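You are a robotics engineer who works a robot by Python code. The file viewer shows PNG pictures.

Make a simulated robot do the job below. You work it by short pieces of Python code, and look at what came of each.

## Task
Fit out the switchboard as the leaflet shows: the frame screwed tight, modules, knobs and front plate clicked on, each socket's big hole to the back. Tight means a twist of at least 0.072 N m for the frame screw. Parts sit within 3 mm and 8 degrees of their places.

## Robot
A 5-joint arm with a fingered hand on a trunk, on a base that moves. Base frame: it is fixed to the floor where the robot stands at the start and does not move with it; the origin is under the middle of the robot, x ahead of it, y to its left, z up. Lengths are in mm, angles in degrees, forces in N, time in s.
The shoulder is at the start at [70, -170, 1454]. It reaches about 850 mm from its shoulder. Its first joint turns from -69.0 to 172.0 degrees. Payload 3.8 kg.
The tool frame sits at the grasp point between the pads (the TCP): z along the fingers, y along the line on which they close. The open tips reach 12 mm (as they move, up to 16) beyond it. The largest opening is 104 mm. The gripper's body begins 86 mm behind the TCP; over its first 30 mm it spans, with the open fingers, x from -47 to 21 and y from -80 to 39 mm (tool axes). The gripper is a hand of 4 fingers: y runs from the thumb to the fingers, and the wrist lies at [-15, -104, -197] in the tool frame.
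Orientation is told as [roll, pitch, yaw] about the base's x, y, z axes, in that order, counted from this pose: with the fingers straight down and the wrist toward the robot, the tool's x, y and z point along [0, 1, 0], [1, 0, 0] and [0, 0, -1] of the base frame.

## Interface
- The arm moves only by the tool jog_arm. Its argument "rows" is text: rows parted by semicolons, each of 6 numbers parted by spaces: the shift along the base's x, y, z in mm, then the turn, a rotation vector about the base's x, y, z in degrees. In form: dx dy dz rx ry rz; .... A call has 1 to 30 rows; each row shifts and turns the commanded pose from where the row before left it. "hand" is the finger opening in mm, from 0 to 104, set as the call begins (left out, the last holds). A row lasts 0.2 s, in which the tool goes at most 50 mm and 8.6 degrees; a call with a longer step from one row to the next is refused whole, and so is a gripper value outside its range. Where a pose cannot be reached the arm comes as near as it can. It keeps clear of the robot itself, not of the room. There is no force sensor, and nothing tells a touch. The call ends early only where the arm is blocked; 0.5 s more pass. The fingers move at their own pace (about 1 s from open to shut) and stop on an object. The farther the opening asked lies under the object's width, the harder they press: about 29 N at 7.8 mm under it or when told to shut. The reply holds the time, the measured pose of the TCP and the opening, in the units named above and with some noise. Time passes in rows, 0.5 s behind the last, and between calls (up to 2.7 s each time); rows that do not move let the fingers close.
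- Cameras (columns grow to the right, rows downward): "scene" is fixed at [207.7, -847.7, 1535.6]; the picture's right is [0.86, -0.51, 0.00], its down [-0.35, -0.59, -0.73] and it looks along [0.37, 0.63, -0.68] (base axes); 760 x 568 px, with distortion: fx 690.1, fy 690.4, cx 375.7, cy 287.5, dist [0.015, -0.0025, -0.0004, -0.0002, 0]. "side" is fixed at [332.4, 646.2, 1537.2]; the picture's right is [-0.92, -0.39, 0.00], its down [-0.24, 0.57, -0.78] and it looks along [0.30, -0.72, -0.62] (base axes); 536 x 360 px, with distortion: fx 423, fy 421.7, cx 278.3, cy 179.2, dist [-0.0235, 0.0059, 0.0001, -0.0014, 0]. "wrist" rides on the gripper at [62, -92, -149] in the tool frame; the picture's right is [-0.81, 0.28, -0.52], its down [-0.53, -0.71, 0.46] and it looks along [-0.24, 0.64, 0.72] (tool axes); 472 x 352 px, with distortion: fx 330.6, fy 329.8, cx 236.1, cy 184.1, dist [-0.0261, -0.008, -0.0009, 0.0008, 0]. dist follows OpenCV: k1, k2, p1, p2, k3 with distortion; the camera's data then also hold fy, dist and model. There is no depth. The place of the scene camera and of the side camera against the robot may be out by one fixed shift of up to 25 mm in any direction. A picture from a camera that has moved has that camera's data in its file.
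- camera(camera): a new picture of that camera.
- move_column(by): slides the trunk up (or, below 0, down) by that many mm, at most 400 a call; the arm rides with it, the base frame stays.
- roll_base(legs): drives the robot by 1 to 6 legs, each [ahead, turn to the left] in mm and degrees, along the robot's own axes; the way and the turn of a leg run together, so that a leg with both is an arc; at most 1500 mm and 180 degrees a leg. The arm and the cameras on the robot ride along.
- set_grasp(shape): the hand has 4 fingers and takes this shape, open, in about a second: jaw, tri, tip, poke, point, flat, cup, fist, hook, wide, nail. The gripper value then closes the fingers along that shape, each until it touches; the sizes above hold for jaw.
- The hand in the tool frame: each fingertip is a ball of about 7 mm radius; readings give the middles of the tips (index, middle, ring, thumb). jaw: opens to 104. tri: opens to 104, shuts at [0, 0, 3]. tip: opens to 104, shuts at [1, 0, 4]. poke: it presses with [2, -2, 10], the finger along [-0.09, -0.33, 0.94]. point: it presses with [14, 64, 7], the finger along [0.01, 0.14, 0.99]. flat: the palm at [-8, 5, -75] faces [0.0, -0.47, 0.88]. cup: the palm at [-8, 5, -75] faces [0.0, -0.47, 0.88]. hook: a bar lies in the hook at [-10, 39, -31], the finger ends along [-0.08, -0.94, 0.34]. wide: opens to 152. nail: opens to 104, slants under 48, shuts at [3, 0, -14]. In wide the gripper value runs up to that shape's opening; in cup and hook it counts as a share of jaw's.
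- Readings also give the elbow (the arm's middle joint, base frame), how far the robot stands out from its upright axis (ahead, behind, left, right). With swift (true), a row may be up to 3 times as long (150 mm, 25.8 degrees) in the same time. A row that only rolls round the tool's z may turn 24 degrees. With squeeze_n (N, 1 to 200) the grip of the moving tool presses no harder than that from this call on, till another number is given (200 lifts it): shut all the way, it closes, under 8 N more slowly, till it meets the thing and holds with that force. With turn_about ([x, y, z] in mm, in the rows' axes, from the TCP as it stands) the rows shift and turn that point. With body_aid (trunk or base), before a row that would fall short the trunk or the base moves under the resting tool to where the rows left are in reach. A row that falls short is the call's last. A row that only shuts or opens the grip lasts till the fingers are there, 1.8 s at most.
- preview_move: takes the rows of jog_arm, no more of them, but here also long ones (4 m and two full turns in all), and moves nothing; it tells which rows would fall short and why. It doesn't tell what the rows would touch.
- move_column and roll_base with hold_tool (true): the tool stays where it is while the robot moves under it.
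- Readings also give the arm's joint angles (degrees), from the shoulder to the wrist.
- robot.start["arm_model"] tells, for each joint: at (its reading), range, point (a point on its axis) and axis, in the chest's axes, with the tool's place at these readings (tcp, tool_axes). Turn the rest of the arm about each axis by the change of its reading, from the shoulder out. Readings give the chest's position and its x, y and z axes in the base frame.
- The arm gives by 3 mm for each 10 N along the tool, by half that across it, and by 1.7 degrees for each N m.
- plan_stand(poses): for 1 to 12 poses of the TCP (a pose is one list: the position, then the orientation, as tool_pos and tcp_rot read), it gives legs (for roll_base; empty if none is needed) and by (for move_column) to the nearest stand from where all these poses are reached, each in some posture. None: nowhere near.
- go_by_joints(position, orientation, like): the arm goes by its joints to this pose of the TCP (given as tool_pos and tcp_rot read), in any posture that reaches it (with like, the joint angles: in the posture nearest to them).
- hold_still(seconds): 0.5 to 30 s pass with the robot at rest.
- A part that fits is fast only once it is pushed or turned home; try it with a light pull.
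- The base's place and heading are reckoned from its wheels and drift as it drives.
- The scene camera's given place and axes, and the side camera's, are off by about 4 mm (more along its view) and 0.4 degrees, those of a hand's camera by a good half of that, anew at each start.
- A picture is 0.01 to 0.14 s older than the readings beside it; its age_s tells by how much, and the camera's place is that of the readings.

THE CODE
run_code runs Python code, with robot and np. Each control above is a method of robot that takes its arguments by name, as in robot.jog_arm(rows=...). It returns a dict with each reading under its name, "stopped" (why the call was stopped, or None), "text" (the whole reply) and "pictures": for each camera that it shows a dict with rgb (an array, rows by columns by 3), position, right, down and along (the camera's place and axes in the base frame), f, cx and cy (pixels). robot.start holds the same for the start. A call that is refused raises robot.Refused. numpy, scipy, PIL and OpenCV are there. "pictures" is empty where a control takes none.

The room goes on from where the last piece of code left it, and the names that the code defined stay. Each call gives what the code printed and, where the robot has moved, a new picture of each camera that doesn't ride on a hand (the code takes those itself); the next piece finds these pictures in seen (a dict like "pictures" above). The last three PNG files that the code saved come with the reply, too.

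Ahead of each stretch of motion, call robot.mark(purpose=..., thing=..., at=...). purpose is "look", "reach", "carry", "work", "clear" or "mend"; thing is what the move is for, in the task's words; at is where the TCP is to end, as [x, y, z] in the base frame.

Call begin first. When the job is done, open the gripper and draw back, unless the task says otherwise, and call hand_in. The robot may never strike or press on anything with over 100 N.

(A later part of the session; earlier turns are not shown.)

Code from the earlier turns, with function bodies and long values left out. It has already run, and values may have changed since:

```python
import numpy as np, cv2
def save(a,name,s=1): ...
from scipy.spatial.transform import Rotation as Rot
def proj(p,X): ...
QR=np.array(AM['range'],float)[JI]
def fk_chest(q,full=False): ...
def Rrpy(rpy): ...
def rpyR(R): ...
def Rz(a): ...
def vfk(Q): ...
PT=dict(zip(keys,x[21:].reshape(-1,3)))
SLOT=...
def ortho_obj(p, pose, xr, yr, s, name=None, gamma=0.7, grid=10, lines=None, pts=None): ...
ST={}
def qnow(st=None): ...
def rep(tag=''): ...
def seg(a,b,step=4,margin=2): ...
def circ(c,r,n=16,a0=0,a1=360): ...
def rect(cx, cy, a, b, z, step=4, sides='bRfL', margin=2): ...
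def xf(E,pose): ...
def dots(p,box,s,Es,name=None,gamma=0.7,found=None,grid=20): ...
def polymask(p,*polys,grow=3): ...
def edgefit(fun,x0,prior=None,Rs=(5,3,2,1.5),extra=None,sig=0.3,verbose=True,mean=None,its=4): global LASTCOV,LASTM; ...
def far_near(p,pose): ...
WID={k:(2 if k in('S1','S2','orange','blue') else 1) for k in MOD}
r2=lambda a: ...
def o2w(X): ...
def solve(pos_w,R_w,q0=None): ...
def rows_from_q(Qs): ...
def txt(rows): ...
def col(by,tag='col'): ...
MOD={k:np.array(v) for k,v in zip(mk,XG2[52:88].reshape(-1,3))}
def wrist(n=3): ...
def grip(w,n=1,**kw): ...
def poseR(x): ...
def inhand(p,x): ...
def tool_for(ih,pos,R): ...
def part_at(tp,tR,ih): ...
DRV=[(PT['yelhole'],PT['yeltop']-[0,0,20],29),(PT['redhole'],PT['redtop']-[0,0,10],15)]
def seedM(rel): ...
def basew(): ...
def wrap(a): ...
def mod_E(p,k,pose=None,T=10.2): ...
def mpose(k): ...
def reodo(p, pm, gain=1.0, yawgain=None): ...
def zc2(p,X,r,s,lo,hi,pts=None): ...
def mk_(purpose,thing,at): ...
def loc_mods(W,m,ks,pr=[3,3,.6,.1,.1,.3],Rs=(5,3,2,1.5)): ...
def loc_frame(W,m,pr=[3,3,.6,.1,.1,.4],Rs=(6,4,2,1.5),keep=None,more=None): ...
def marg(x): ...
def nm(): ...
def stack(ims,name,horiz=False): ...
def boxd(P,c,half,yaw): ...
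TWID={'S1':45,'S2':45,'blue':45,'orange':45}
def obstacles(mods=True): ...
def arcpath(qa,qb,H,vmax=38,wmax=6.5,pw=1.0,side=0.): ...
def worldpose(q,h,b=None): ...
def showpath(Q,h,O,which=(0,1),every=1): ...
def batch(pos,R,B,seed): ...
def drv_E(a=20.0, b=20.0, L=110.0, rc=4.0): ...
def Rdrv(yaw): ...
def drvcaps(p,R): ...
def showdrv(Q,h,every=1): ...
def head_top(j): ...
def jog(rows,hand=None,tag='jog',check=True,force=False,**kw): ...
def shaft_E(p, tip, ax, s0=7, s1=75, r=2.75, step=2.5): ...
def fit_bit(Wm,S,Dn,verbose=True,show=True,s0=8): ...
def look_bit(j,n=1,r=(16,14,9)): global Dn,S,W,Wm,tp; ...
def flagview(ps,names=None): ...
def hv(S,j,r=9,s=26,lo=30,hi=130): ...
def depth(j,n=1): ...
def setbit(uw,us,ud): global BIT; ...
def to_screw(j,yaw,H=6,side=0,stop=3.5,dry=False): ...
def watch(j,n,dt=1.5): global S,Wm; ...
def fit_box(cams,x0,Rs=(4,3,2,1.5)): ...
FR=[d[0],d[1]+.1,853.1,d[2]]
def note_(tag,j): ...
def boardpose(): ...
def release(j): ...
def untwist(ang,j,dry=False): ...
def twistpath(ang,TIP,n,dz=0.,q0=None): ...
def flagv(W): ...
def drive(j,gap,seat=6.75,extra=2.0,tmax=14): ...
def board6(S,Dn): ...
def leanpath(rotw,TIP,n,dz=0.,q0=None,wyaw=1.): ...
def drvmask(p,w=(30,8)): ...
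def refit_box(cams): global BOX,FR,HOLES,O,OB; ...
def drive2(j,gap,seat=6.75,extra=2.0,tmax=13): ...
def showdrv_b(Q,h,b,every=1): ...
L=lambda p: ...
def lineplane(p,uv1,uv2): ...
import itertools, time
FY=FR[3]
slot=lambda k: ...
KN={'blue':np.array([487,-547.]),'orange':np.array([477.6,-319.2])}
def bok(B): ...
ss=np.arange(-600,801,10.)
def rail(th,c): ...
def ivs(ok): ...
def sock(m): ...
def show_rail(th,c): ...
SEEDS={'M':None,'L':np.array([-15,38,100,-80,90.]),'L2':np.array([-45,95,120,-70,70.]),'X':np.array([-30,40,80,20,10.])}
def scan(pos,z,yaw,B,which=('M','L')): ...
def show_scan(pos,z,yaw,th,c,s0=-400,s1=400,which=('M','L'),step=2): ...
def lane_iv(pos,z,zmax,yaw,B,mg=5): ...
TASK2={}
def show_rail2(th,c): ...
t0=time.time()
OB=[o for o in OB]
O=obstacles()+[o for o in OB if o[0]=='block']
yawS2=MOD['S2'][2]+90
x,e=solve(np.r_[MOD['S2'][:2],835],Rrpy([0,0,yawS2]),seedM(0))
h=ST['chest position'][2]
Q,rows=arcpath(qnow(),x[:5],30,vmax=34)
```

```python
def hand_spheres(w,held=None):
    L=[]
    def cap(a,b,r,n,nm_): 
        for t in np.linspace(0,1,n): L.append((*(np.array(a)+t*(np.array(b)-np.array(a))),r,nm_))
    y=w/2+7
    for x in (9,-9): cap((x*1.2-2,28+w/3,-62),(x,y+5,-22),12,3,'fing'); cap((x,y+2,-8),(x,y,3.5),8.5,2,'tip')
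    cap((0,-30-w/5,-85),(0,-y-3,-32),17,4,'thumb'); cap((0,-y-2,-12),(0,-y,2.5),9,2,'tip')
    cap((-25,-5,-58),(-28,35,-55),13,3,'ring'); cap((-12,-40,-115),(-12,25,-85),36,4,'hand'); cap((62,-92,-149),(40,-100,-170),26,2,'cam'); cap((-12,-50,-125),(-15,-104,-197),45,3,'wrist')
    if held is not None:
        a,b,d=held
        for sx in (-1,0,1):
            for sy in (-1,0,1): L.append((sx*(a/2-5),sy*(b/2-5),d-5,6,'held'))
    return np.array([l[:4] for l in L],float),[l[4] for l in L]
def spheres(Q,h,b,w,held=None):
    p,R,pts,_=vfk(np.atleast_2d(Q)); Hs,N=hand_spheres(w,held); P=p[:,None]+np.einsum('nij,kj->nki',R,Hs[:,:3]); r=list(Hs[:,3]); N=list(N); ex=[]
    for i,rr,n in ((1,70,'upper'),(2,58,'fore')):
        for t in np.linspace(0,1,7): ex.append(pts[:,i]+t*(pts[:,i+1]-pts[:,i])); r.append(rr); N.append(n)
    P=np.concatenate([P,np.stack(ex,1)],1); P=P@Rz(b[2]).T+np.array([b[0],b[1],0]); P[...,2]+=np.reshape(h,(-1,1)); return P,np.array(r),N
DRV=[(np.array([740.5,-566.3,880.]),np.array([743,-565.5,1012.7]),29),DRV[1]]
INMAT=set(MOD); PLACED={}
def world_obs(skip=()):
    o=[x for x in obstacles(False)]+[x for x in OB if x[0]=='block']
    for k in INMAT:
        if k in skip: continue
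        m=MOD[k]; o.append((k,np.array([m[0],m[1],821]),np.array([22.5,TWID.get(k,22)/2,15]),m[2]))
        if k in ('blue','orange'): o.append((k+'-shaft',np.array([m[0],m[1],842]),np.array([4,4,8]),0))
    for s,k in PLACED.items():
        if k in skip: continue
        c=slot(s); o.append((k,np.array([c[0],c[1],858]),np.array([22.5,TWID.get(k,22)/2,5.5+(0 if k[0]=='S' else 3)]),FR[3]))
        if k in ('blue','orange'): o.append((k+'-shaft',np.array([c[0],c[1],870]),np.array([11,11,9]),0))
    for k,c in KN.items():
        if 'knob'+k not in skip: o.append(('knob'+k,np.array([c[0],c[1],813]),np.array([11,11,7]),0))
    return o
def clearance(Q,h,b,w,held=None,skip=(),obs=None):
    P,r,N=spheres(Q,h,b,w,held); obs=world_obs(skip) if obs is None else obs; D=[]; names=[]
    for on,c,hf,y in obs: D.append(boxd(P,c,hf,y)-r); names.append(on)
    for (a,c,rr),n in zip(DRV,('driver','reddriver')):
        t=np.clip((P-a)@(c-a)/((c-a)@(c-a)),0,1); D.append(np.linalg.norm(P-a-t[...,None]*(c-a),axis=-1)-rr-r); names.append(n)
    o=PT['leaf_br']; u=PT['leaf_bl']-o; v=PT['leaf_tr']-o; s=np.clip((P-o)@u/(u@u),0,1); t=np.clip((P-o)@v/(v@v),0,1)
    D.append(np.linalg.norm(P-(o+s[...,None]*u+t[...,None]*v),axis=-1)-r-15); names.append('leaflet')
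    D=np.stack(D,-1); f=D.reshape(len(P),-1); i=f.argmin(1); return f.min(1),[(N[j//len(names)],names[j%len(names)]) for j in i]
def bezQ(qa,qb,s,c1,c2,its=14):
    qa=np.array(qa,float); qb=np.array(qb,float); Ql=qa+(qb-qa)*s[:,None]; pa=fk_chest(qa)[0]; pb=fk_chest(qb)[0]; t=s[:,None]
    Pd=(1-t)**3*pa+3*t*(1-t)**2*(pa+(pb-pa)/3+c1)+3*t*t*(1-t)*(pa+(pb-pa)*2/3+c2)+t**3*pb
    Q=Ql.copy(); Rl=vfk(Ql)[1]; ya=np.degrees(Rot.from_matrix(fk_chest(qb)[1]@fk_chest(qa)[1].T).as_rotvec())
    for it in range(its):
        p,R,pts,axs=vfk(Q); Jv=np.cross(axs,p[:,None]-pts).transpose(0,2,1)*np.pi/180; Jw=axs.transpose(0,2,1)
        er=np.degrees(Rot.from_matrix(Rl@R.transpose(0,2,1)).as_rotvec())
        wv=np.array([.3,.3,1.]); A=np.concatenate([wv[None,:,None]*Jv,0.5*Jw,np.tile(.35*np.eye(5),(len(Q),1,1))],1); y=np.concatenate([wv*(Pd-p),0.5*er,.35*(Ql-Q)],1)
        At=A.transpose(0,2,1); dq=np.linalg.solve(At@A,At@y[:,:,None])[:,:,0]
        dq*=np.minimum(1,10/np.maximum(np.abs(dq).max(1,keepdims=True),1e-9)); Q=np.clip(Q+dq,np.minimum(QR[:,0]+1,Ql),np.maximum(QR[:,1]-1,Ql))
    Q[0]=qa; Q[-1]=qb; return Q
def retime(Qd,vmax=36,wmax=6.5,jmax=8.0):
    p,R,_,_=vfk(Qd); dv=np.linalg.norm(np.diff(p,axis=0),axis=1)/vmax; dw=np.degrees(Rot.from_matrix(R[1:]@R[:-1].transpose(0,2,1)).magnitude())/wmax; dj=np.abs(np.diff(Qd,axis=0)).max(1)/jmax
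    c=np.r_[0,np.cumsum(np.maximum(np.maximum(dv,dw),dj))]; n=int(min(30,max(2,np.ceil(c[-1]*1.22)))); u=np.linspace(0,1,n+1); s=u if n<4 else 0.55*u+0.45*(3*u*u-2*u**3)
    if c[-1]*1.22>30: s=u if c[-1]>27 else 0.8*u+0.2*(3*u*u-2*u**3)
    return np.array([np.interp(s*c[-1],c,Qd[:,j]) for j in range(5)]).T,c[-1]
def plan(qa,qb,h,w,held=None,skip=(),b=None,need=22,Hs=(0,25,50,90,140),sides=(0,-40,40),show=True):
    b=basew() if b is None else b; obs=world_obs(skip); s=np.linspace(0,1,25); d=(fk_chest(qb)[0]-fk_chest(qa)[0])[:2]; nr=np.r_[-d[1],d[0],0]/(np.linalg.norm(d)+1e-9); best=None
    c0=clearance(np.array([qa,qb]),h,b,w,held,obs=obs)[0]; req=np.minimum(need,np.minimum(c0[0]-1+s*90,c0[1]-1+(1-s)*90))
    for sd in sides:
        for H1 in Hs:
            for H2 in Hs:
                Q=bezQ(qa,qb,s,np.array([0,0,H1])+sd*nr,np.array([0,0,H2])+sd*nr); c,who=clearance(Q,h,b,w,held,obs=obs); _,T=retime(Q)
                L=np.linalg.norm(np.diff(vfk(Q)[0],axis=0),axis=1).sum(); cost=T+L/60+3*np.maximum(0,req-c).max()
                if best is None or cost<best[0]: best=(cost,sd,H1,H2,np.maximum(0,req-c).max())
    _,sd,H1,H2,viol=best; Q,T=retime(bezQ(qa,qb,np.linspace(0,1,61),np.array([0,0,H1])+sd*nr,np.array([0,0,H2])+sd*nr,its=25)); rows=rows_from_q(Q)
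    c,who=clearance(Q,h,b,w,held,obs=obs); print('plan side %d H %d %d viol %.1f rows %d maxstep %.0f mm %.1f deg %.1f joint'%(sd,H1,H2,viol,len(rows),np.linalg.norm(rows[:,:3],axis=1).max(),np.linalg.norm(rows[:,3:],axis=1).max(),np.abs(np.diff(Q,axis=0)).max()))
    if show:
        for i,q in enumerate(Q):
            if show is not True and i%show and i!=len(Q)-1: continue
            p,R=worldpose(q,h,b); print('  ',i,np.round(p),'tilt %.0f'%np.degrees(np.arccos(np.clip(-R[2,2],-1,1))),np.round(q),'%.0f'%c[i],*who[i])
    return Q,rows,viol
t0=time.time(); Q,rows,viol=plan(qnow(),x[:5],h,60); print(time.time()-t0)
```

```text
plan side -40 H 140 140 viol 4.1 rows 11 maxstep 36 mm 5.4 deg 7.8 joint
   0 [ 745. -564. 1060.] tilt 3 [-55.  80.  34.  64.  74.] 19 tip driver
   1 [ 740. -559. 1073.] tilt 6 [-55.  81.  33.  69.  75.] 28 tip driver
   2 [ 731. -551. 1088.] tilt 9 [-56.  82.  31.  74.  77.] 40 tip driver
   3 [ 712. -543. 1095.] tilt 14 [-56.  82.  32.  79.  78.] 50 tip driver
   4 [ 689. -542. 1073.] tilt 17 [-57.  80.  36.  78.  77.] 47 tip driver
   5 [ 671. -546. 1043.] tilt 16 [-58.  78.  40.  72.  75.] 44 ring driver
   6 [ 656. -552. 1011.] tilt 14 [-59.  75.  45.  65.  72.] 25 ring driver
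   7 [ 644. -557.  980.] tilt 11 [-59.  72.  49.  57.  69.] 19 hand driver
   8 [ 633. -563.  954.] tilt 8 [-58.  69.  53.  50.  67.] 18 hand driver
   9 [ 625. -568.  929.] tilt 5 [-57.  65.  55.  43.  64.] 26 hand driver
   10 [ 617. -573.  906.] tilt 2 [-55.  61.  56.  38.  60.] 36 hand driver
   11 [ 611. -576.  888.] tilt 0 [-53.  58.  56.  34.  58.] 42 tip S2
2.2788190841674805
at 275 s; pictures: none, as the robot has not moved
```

```python
def plan(qa,qb,h,w,held=None,skip=(),b=None,need=22,Hs=(0,30,65,120),sides=(0,-45,45),leads=(0,.33,-.33),show=True):
    b=basew() if b is None else b; obs=world_obs(skip); s=np.linspace(0,1,25); d=(fk_chest(qb)[0]-fk_chest(qa)[0])*[1,1,0]; nr=np.r_[-d[1],d[0],0]/(np.linalg.norm(d)+1e-9); best=None
    c0=clearance(np.array([qa,qb]),h,b,w,held,obs=obs)[0]; req=np.minimum(need,np.minimum(c0[0]-1+s*90,c0[1]-1+(1-s)*90))
    for ld in leads:
      for sd in sides:
        for H1 in Hs:
            for H2 in Hs:
                c1=np.array([0,0,H1])+sd*nr+ld*d; c2=np.array([0,0,H2])+sd*nr+ld*d
                Q=bezQ(qa,qb,s,c1,c2); c,who=clearance(Q,h,b,w,held,obs=obs); _,T=retime(Q)
                L=np.linalg.norm(np.diff(vfk(Q)[0],axis=0),axis=1).sum(); cost=T+L/60+1.5*np.maximum(0,req-c).max()
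                if best is None or cost<best[0]: best=(cost,c1,c2,(ld,sd,H1,H2),np.maximum(0,req-c).max())
    _,c1,c2,par,viol=best; Q,T=retime(bezQ(qa,qb,np.linspace(0,1,61),c1,c2,its=25)); rows=rows_from_q(Q)
    c,who=clearance(Q,h,b,w,held,obs=obs); print('plan',par,'viol %.1f rows %d maxstep %.0f mm %.1f deg %.1f joint'%(viol,len(rows),np.linalg.norm(rows[:,:3],axis=1).max(),np.linalg.norm(rows[:,3:],axis=1).max(),np.abs(np.diff(Q,axis=0)).max()))
    if show:
        for i,q in enumerate(Q):
            if show is not True and i%show and i!=len(Q)-1: continue
            p,R=worldpose(q,h,b); print('  ',i,np.round(p),'tilt %.0f'%np.degrees(np.arccos(np.clip(-R[2,2],-1,1))),np.round(q),'%.0f'%c[i],*who[i])
    return Q,rows,viol
t0=time.time(); Q,rows,viol=plan(qnow(),x[:5],h,60); print(time.time()-t0)
```

```text
plan (0.33, -45, 120, 0) viol 0.0 rows 10 maxstep 35 mm 4.9 deg 7.7 joint
   0 [ 745. -564. 1060.] tilt 3 [-55.  80.  34.  64.  74.] 19 tip driver
   1 [ 734. -559. 1068.] tilt 6 [-56.  81.  33.  68.  75.] 25 tip driver
   2 [ 718. -553. 1073.] tilt 10 [-56.  81.  34.  73.  76.] 32 tip driver
   3 [ 692. -545. 1064.] tilt 15 [-57.  80.  37.  75.  76.] 40 tip driver
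   4 [ 668. -542. 1040.] tilt 17 [-58.  78.  41.  72.  74.] 42 ring driver
   5 [ 650. -542. 1010.] tilt 16 [-58.  75.  46.  65.  72.] 30 ring driver
   6 [ 635. -546.  978.] tilt 13 [-58.  72.  51.  58.  69.] 27 hand driver
   7 [ 625. -551.  950.] tilt 10 [-58.  68.  54.  50.  66.] 27 hand driver
   8 [ 617. -558.  925.] tilt 6 [-56.  64.  56.  43.  63.] 34 hand driver
   9 [ 613. -567.  903.] tilt 3 [-55.  61.  57.  38.  60.] 41 hand driver
   10 [ 611. -576.  888.] tilt 0 [-53.  58.  56.  34.  58.] 42 tip S2
5.423069953918457
at 275 s; pictures: none, as the robot has not moved
```

```python
robot.mark(**mk_('reach','socket module',np.r_[MOD['S2'][:2],835]))
r=jog(rows,hand=60,squeeze_n=18); rep()
W=wrist(6); save(W,'w_now.png',2)
```

```text
t 277.4 tcp [610.3, -568.4, 887.7] [-0.3, -0.1, 62.0] gap 60.8 q [-52.9  57.7  56.1  33.9  57.2] h 1451.6 base [  38.8 -375.    61.5] model err [-0.9  0.8 -0.3] [-0.01, -0.01, 0.05]
at 277 s; pictures: scene, side, w_now.png
```

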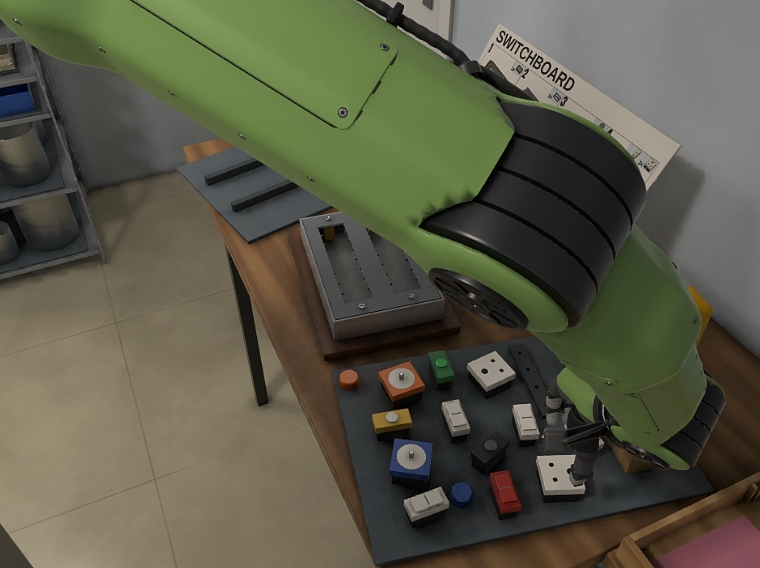

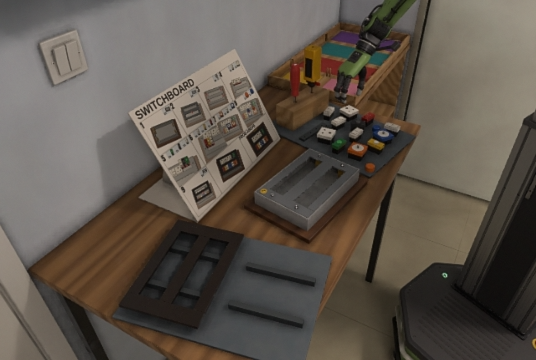

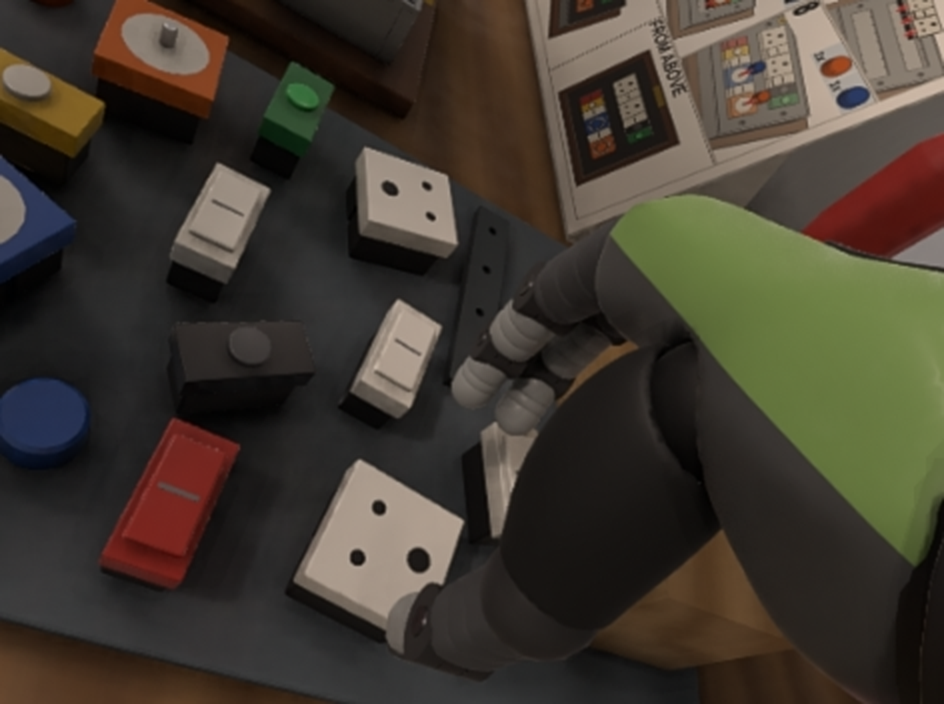

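```python
PH=np.array([(452,390),(470,345),(515,290),(560,250),(612,225),(640,200),(700,195),(760,220),(944,260),(944,704),(870,704),(770,610),(720,535),(600,630),(560,655),(490,680),(440,672),(390,645),(388,610),(425,585),(500,540),(520,470),(535,435),(500,430),(495,405),(465,410)])/2
M60=polymask(W,PH,grow=3)
Wm=loc_mods(W,M60,['S2','S1','W2','W1','red','green','orange'])
def body_E(p,pose,a,b,zb):
    far,near=far_near(p,pose); return rect(0,0,a,b,zb,2.5,near)
Eb=[xf(body_E(Wm,mpose(k),40,22.5*WID[k]-3,-29),mpose(k)) for k in ['S2','S1','W2','W1','red','green','orange','black']]
dots(Wm,(0,0,300,352),4,[np.vstack(Wm['E']),np.vstack(Eb)],nm(),gamma=.5)
print(WID)
```

```text
fit [(81, 80), (102, 100), (75, 72), (75, 73), (75, 60), (70, 64), (91, 82)]
[0.99, 0.05, -0.3, -0.04, -0.1, 0.02] tcp [ 610.4 -575.3  887.4] [-0.4 -0.1 61.6]
{'S1': 2, 'S2': 2, 'green': 1, 'W1': 1, 'W2': 1, 'W3': 1, 'W4': 1, 'black': 1, 'red': 1, 'yellow': 1, 'orange': 2, 'blue': 2}
at 277 s; pictures: v095.png
```

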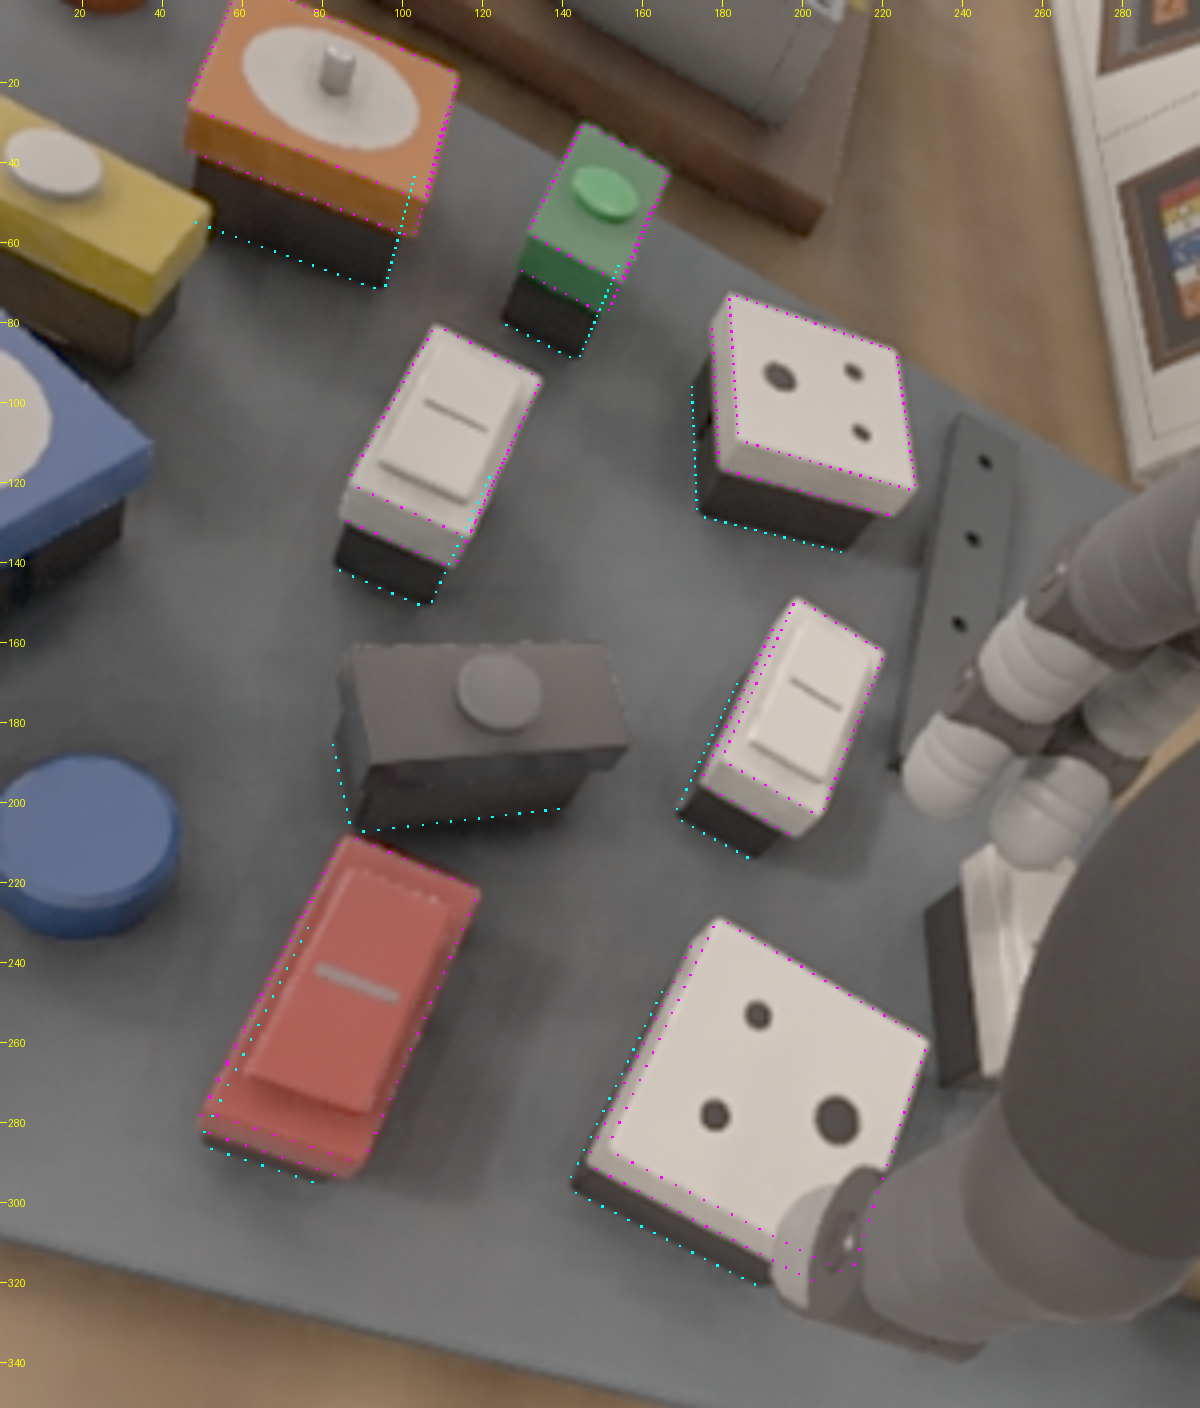

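```python
def bodyE(p,k,a,db,zb,pose=None):
    pose=mpose(k) if pose is None else pose; b=22.5*WID[k]-db; far,near=far_near(p,pose); E=[rect(0,0,a,b,zb,2.5,near)]
    c=Rz(pose[3]).T@(np.array(p['position'])-pose[:3]); sx,sy=np.sign(c[0]),np.sign(c[1])
    E+=[seg((sx*a/2,-sy*b/2,zb),(sx*a/2,-sy*b/2,-14),2,1.5),seg((-sx*a/2,sy*b/2,zb),(-sx*a/2,sy*b/2,-14),2,1.5)]
    E=np.vstack(E)
    # keep the points that the face does not hide
    t=(-10.2-E[:,2])/(c[2]-E[:,2]); P=E[:,:3]+t[:,None]*(c-E[:,:3]); vis_=(np.abs(P[:,0])>23.2)|(np.abs(P[:,1])>(22.5*WID[k]-.64)/2+.7)
    return E,vis_
ks=['S2','S1','W2','W1','green','orange','black']
V={k:bodyE(Wm,k,40,3,-29)[1] for k in ks}; n0={k:len(V[k]) for k in ks}
def bE(k,d):
    E0=bodyE(Wm,k,40,3,-29)[0]; b=22.5*WID[k]; E=E0.copy(); E[:,0]*=d[0]/40; E[:,1]*=(b-d[1])/(b-3); E[:,2]=np.where(E0[:,2]<-28.9,d[2],E0[:,2]); return xf(E[V[k]],mpose(k))
d=edgefit(lambda d:[(Wm,bE(k,d),0,M60) for k in ks],[40,3,-29],[3,3,2],Rs=(2,1.5)); print(r2(d),r2(np.sqrt(np.diag(LASTCOV))))
for k in ks:
    dk=edgefit(lambda e:[(Wm,bE(k,[e[0],e[1],d[2]]),0,M60)],d[:2],[3,3],Rs=(2,1.5),verbose=False); print(k,r2(dk),r2(np.sqrt(np.diag(LASTCOV))))
ims=[zc2(Wm,mpose(k)[:3]-[0,0,15],42,5,0,70) for k in ('S1','black','orange','W1')]
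stack(ims,nm(),True)
```

```text
fit [(33, 19), (44, 43), (28, 25), (14, 13), (17, 13), (13, 9), (17, 17)]
[39.45, 3.08, -29.32] [0.09, 0.07, 0.09]
S2 [37.5, 2.98] [0.12, 0.11]
S1 [39.52, 3.44] [0.15, 0.19]
W2 [39.37, 2.98] [0.21, 0.13]
W1 [39.52, 3.11] [0.36, 0.15]
green [39.67, 2.84] [0.47, 0.19]
orange [40.1, 5.01] [0.18, 0.58]
black [39.48, 3.51] [0.17, 0.3]
at 277 s; pictures: v096.png
```

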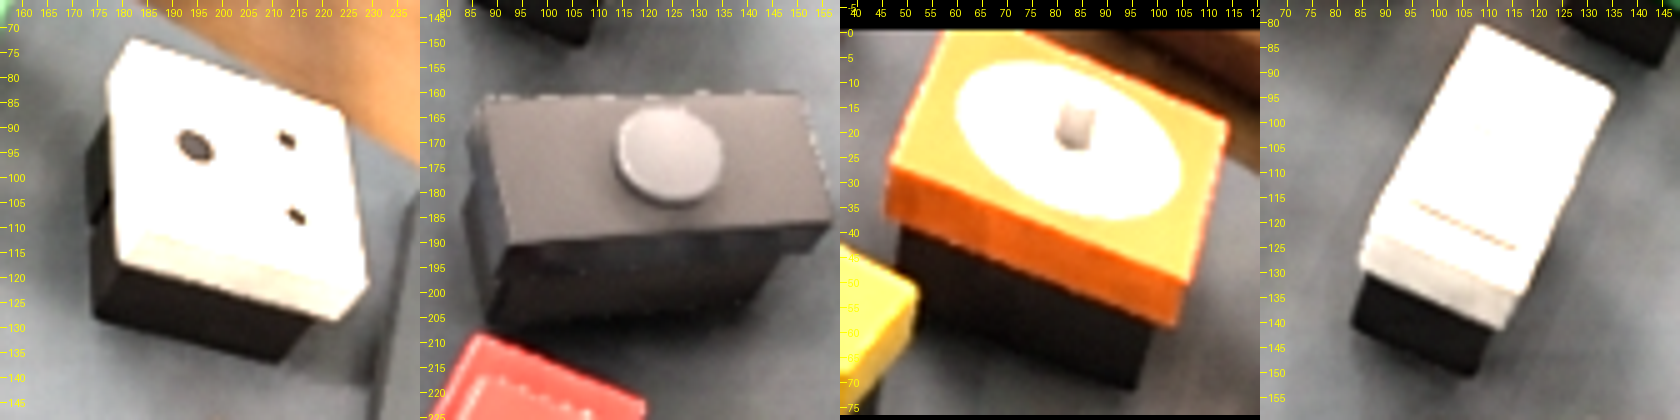

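```python
reodo(W,Wm,1.0,0.3); BODY=(39.5,3.05,-29.3)
col(834.6-Wm['tp'][2]); rep()
W=wrist(4); Wg0=loc_mods(W,M60,['S2','W2','W1','red','black'])
grip(0,1,squeeze_n=18); rep()
W=wrist(8); save(W,'w_now.png',2)
```

```text
t 278.6 tcp [611.5, -569.3, 835.3] [-0.1, 0.0, 62.1] gap 60.8 q [-53.1  58.1  56.1  34.2  57.6] h 1396.1 base [  37.3 -376.3   61.5] model err [0.4 0.8 0.6] [-0.06, 0.03, 0.01] 
fit [(60, 59), (64, 61), (75, 72), (75, 52), (50, 21)]
[-0.4, 0.41, -0.88, -0.01, -0.09, 0.02] tcp [ 611.  -574.9  834.6] [-0.2 -0.  61.7]
grip 0 gap 36.1 tips [[7.6, 24.4, 3.8], [-9.6, 25.5, 3.9], [-24.7, -6.3, -61.3], [-0.1, -29.4, 3.4]] t 280.3
 t 280.3 tcp [611.2, -569.2, 835.0] [-0.1, 0.0, 62.1] gap 36.1 q [-53.1  58.   56.2  34.2  57.5] h 1396.1 base [  37.5 -376.3   61.5] model err [1.  0.5 0.8] [-0.14, -0.01, -0.04]
at 280 s; pictures: scene, side, w_now.png
```

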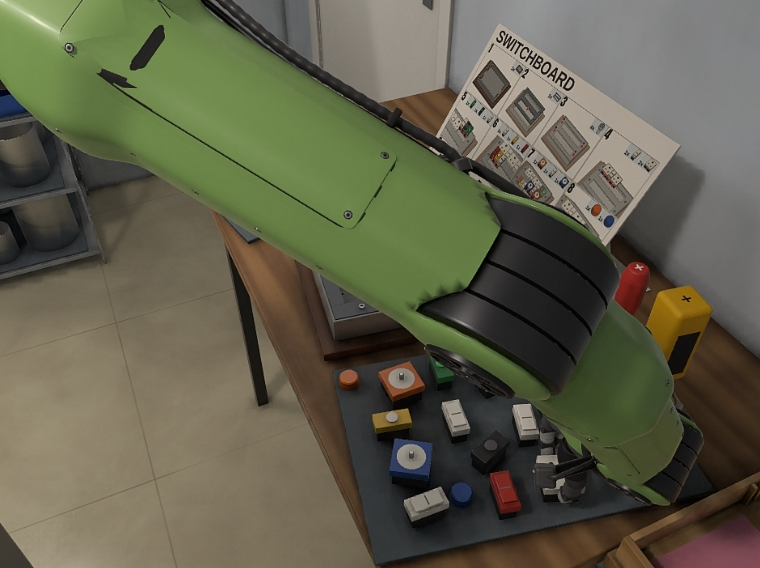

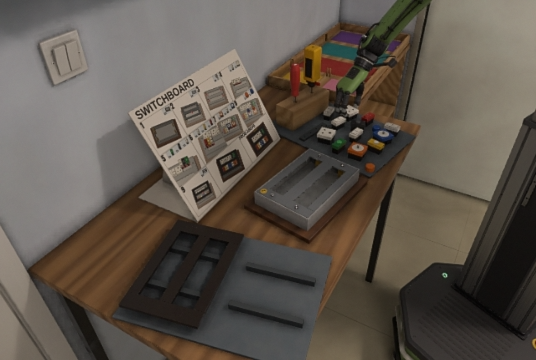

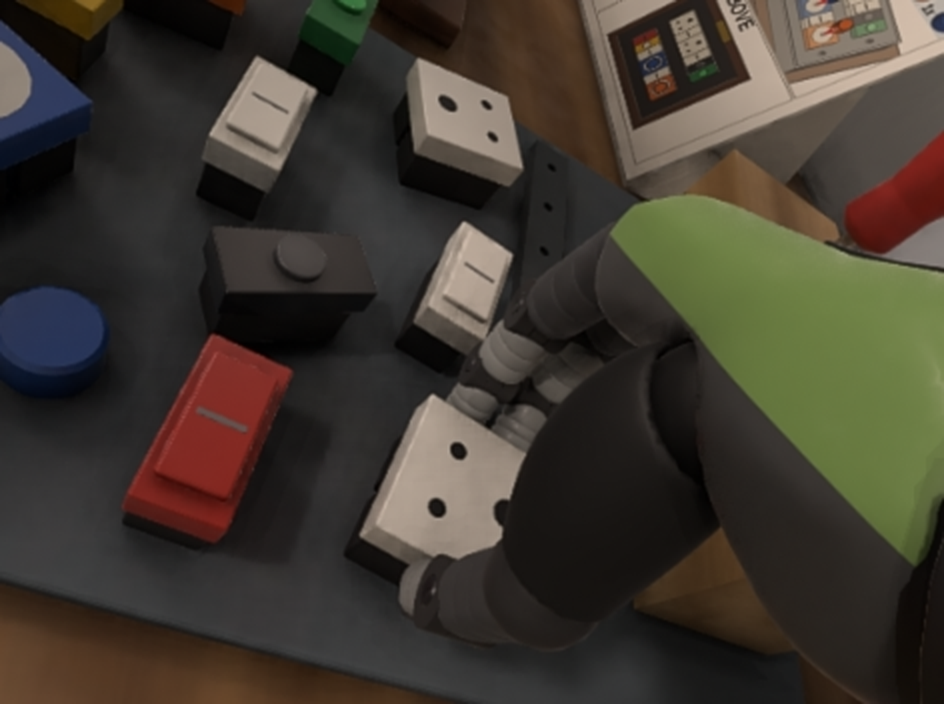

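```python
PH44=np.array([(447,398),(460,370),(480,345),(515,300),(560,250),(612,225),(640,200),(700,195),(760,220),(944,260),(944,704),(870,704),(770,610),(720,535),(600,620),(550,650),(440,636),(402,610),(402,575),(430,555),(500,545),(510,490),(525,452),(490,428)])/2
M44=polymask(W,PH44,grow=2)
# hole pattern of a socket, from the hover picture
def sock_holes(d): return np.vstack([circ((d[0],d[1],0),d[2],10),circ((d[0],-d[1],0),d[2],10),circ((d[3],0,0),d[4],14)])
for k in ('S2','S1'):
    dS=edgefit(lambda d:[(Wm,xf(sock_holes(d),mpose(k)),-1,M60)],[-7,9,2.3,9,3.6],[3,3,1,3,1],Rs=(4,3,2,1.5)); print(r2(dS))
dS=edgefit(lambda d:[(Wm,xf(sock_holes(d),mpose('S2')),-1,M60)],[-7,9,2.3,9,3.6],[3,3,1,3,1],Rs=(4,3,2,1.5))
def part_E(p,k,pose,body=True):
    E=[mod_E(p,k,pose)]
    if k[0]=='S': E.append(sock_holes(dS))
    if body:
        e,v=bodyE(p,k,*BODY,pose=pose)
        if WID[k]==2: v=v&~((np.abs(e[:,1])<3)&(np.abs(e[:,3])<.5))
        E.append(e[v])
    return np.vstack(E)
def fit_part(p,k,x0,m,pr=[2,2,.5,2,1.5,1.5],Rs=(4,3,2,1.5),body=True):
    x0=np.r_[x0,np.zeros(6-len(x0))]; E=part_E(p,k,x0,body)
    x=edgefit(lambda x:[(p,xf(E,x),0,m)],x0,pr,Rs=Rs); print('part',r2(x),'d',r2(x-x0),'sd',r2(np.sqrt(np.diag(LASTCOV)))); return x,xf(E,x)
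Wg=loc_mods(W,M44,['S1','W2','W1','red','black'])
x,E=fit_part(Wg,'S2',mpose('S2'),M44); IH=inhand(Wg,x); print('in hand',r2(IH[0]),np.round(IH[1],3).tolist())
dots(Wg,(160,180,280,310),8,[E],nm(),gamma=.5)
```

```text
fit [(34, 29)]
[-8.85, 9.34, 2.65, 11.25, 4.38]
fit [(34, 28)]
[-9.27, 9.18, 2.38, 11.05, 4.06]
fit [(34, 29)]
fit [(102, 102), (71, 69), (75, 73), (75, 52), (49, 24)]
[-0.55, 0.35, -0.81, -0.01, -0.11, -0.03] tcp [ 610.6 -574.9  834.4] [-0.2 -0.  61.7]
fit [(94, 88)]
part [610.76, -576.0, 836.38, -28.76, -0.43, -0.18] d [0.05, 0.29, 0.53, -0.31, -0.43, -0.18] sd [0.14, 0.09, 0.28, 0.12, 0.17, 0.12]
in hand [-0.7, -0.88, -2.01] [[-1.0, -0.007, -0.0], [-0.007, 1.0, 0.008], [0.0, 0.008, -1.0]]
at 280 s; pictures: v097.png
```

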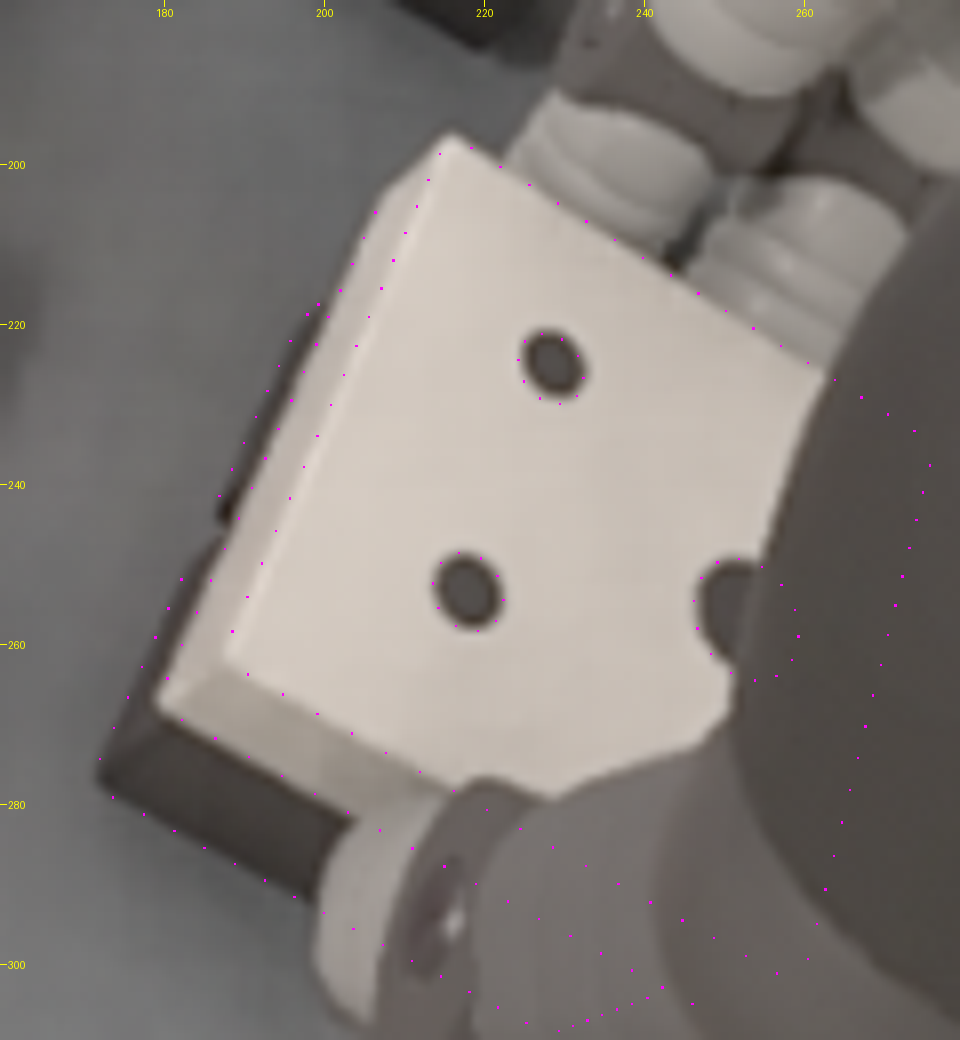

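```python
x,E=fit_part(Wg,'S2',mpose('S2'),M44,pr=[2,2,.12,2,.2,.2]); IH=inhand(Wg,x); print('in hand',r2(IH[0]))
ZSEAT=FR[2]+10.2
def place_tool(s,IH,up=0,flip=False):
    return tool_for(IH,np.r_[slot(s)[:2],ZSEAT+up],Rz(FR[3]+(180 if flip else 0)))
pt,Rt=place_tool('S1',IH); xq,e=solve(pt,Rt,seedM(14)); print(pt,rpyR(Rt),xq,e,marg(xq))
INMAT.discard('S2')
h=ST['chest position'][2]; print('h now',h,'seat h',xq[5])
```

```text
fit [(94, 86)]
part [610.98, -575.89, 835.9, -28.73, -0.22, -0.09] d [0.27, 0.4, 0.06, -0.29, -0.22, -0.09] sd [0.06, 0.05, 0.11, 0.12, 0.14, 0.1]
in hand [-0.84, -0.67, -1.53]
[ 634.8 -162.3  861.8] [-0.1 -0.3 75.6] [ -49.5  115.4   99.9   -0.3  104.  1207.8] 0.008268252929992925 16.52648259184744
h now 1396.1 seat h 1207.8257964883958
at 280 s; pictures: none, as the robot has not moved
```

```python
HELD2=(45,45,28); 
Q,rows,viol=plan(qnow(),xq[:5],h,44,held=HELD2,leads=(-.33,),need=25)
r=robot.preview_move(rows=txt(rows)); print(r['text'][:300])
```

```text
plan (-0.33, 45, 30, 0) viol 0.0 rows 20 maxstep 35 mm 4.8 deg 7.0 joint
   0 [ 610. -576.  834.] tilt 0 [-53.  58.  56.  34.  58.] 2 held table
   1 [ 607. -574.  846.] tilt 2 [-56.  61.  58.  36.  60.] 13 held table
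   2 [ 603. -570.  860.] tilt 5 [-59.  64.  60.  38.  63.] 21 tip W2
   3 [ 600. -564.  875.] tilt 9 [-62.  68.  61.  41.  66.] 24 held red
   4 [ 598. -552.  891.] tilt 13 [-64.  71.  61.  45.  69.] 28 held W2
   5 [ 599. -531.  908.] tilt 17 [-65.  75.  62.  49.  72.] 38 held W2
   6 [ 600. -505.  925.] tilt 20 [-65.  78.  62.  52.  75.] 31 wrist driver
   7 [ 598. -477.  942.] tilt 24 [-65.  82.  64.  55.  79.] 33 wrist driver
   8 [ 601. -446.  955.] tilt 26 [-64.  85.  66.  56.  82.] 43 wrist driver
   9 [ 604. -414.  966.] tilt 27 [-62.  88.  68.  55.  85.] 55 fore driver
   10 [ 608. -381.  977.] tilt 27 [-60.  90.  70.  53.  87.] 74 fore driver
   11 [ 612. -348.  987.] tilt 26 [-58.  93.  73.  49.  89.] 99 fore driver
   12 [ 616. -316.  997.] tilt 24 [-56.  95.  77.  45.  92.] 111 held box
   13 [ 620. -283. 1006.] tilt 21 [-54.  98.  81.  39.  93.] 119 held box
   14 [ 623. -254. 1015.] tilt 18 [-52. 100.  85.  32.  95.] 128 held box
   15 [ 626. -230. 1022.] tilt 14 [-51. 102.  88.  25.  96.] 136 held box
   16 [ 629. -212. 1028.] tilt 11 [-49. 104.  92.  18.  97.] 142 held box
   17 [ 630. -198. 1033.] tilt 8 [-49. 106.  95.  13.  98.] 148 held box
   18 [ 632. -186. 1038.] tilt 5 [-48. 108.  97.   7.  99.] 154 held box
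   19 [ 633. -173. 1045.] tilt 2 [-49. 112.  99.   3. 101.] 161 held box
   20 [ 635. -162. 1050.] tilt 0 [-49. 115. 100.  -0. 104.] 168 held box
every row is in reach
fingertips at the last pose, as now bent (base frame): [[631.0, -130.0, 1047.0], [647.0, -134.0, 1047.0], [655.0, -169.0, 1112.0], [625.0, -184.0, 1048.0]]
at 280 s; pictures: scene, side
```

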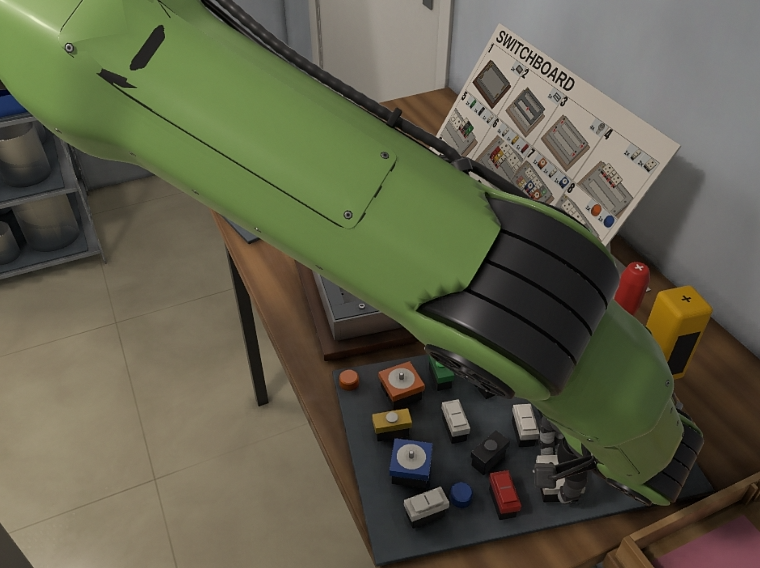

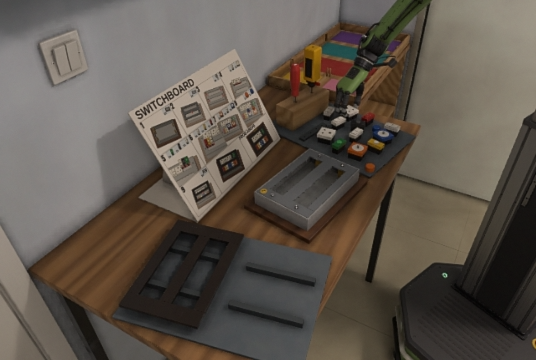

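```python
robot.mark(**mk_('carry','socket module',pt))
r=jog(rows); rep()
col(pt[2]+29.5-ST['tool_pos'][2]); rep()
W=wrist(8); save(W,'w_now.png',2)
```

```text
t 284.9 tcp [632.0, -155.6, 1051.9] [-0.1, -0.4, 75.9] gap 35.9 q [-49.4 115.5 100.1  -0.6 104.2] h 1396.5 base [  37.6 -376.8   61.5] model err [0.6 0.  0.9] [0.04, 0.01, -0.03] 
 t 287.3 tcp [632.7, -154.1, 892.7] [-0.2, -0.2, 75.8] gap 35.8 q [-49.6 115.7 100.   -0.7 104.4] h 1237.6 base [  37.2 -375.2   61.5] model err [1.  0.4 1.2] [0.05, 0.04, -0.01]
at 287 s; pictures: scene, side, w_now.png
```

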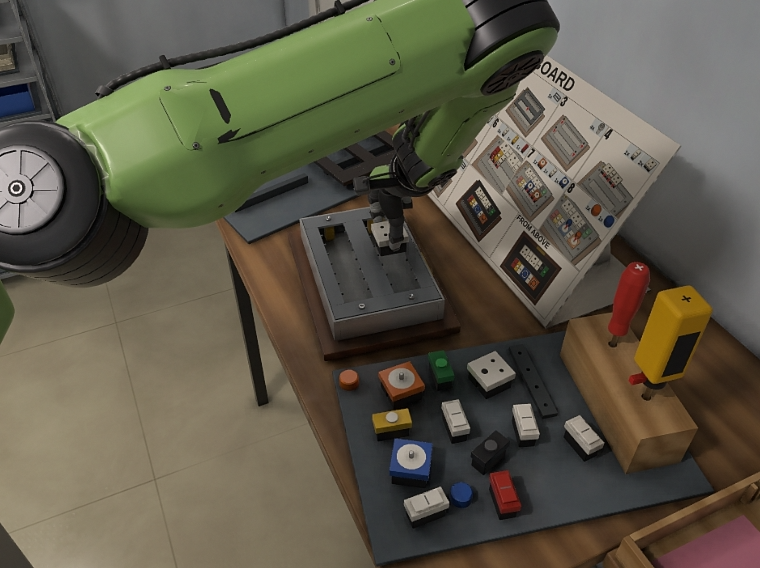

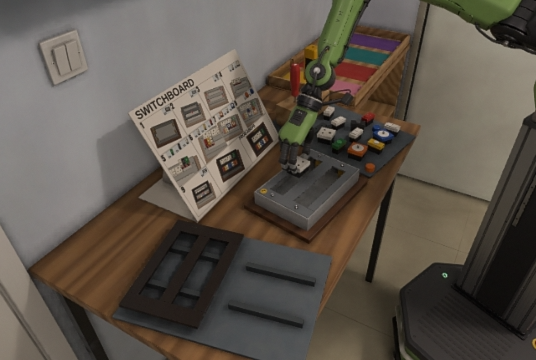

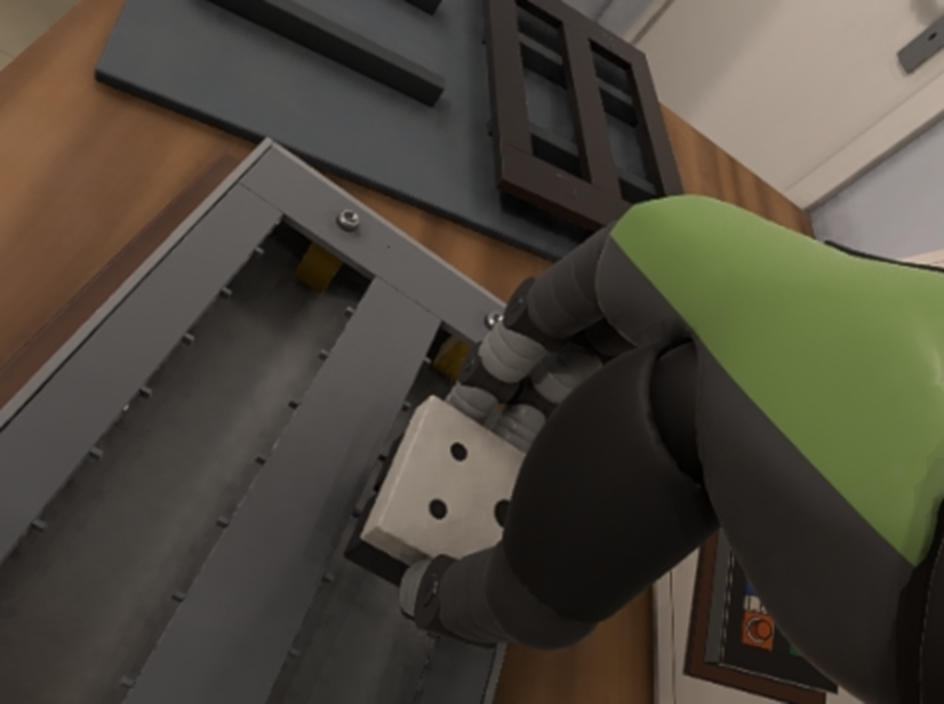

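```python
def box_mask(p,pose,a,b,z0,z1,grow=3):
    P=np.array([[sx*a/2,sy*b/2,z,1,0,0] for sx in(-1,1) for sy in(-1,1) for z in(z0,z1)]); uv=proj(p,xf(P,np.r_[pose,np.zeros(6-len(pose))])[:,:3])
    return polymask(p,cv2.convexHull(uv.astype(np.int32))[:,0],grow=grow)
def part_mask(p,k,x,grow=3):
    return box_mask(p,x,45,22.5*WID[k],-10.5,1 if k[0]=='S' else 3.5,grow)|box_mask(p,x,40,22.5*WID[k]-2.5,-29.5,-10,grow)
x0=part_at(W['tp'],W['tR'],IH); m=M44|part_mask(W,'S2',x0)
Wm=loc_frame(W,m)
x,E=fit_part(Wm,'S2',part_at(Wm['tp'],Wm['tR'],IH),M44,pr=[1,1,.3,1,.7,.7],Rs=(3,2,1.5))
def relslot(x,s):
    R=poseR(x); c=np.r_[slot(s)[:2],FR[2]]; bt=x[:3]+R@[0,0,BODY[2]]; Rf=Rz(FR[3]); n=Rf.T@R[:,2]
    print('bottom in slot axes',r2(Rf.T@(bt-c)),'top',r2(Rf.T@(x[:3]-c)),'yaw',r2((x[3]-FR[3]+90)%180-90),'lean toward a,b',r2(np.degrees(n[:2]))); return Rf.T@(bt-c)
relslot(x,'S1')
stack([dots(Wm,(0,50,270,352),4,[np.vstack(Wm['E']),E],None,gamma=.6),ortho_obj(Wm,FR,(-65,30),(-30,100),7,gamma=.6)],nm(),True)
```

```text
fit [(101, 67), (91, 91), (0, 0)]
[-1.22, 0.07, -0.01, -0.07, -0.03, -0.01] tcp [ 634.4 -160.5  891.9] [-0.2 -0.1 75.4]
fit [(92, 85)]
part [635.1, -161.59, 893.71, -14.42, -0.3, 0.31] d [0.08, -0.2, 0.24, 0.6, -0.13, 0.43] sd [0.1, 0.1, 0.23, 0.13, 0.18, 0.13]
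bottom in slot axes [-0.91, 1.28, 11.31] top [-0.75, 1.44, 40.61] yaw 0.36 lean toward a,b [0.31, 0.31]
at 287 s; pictures: v098.png
```

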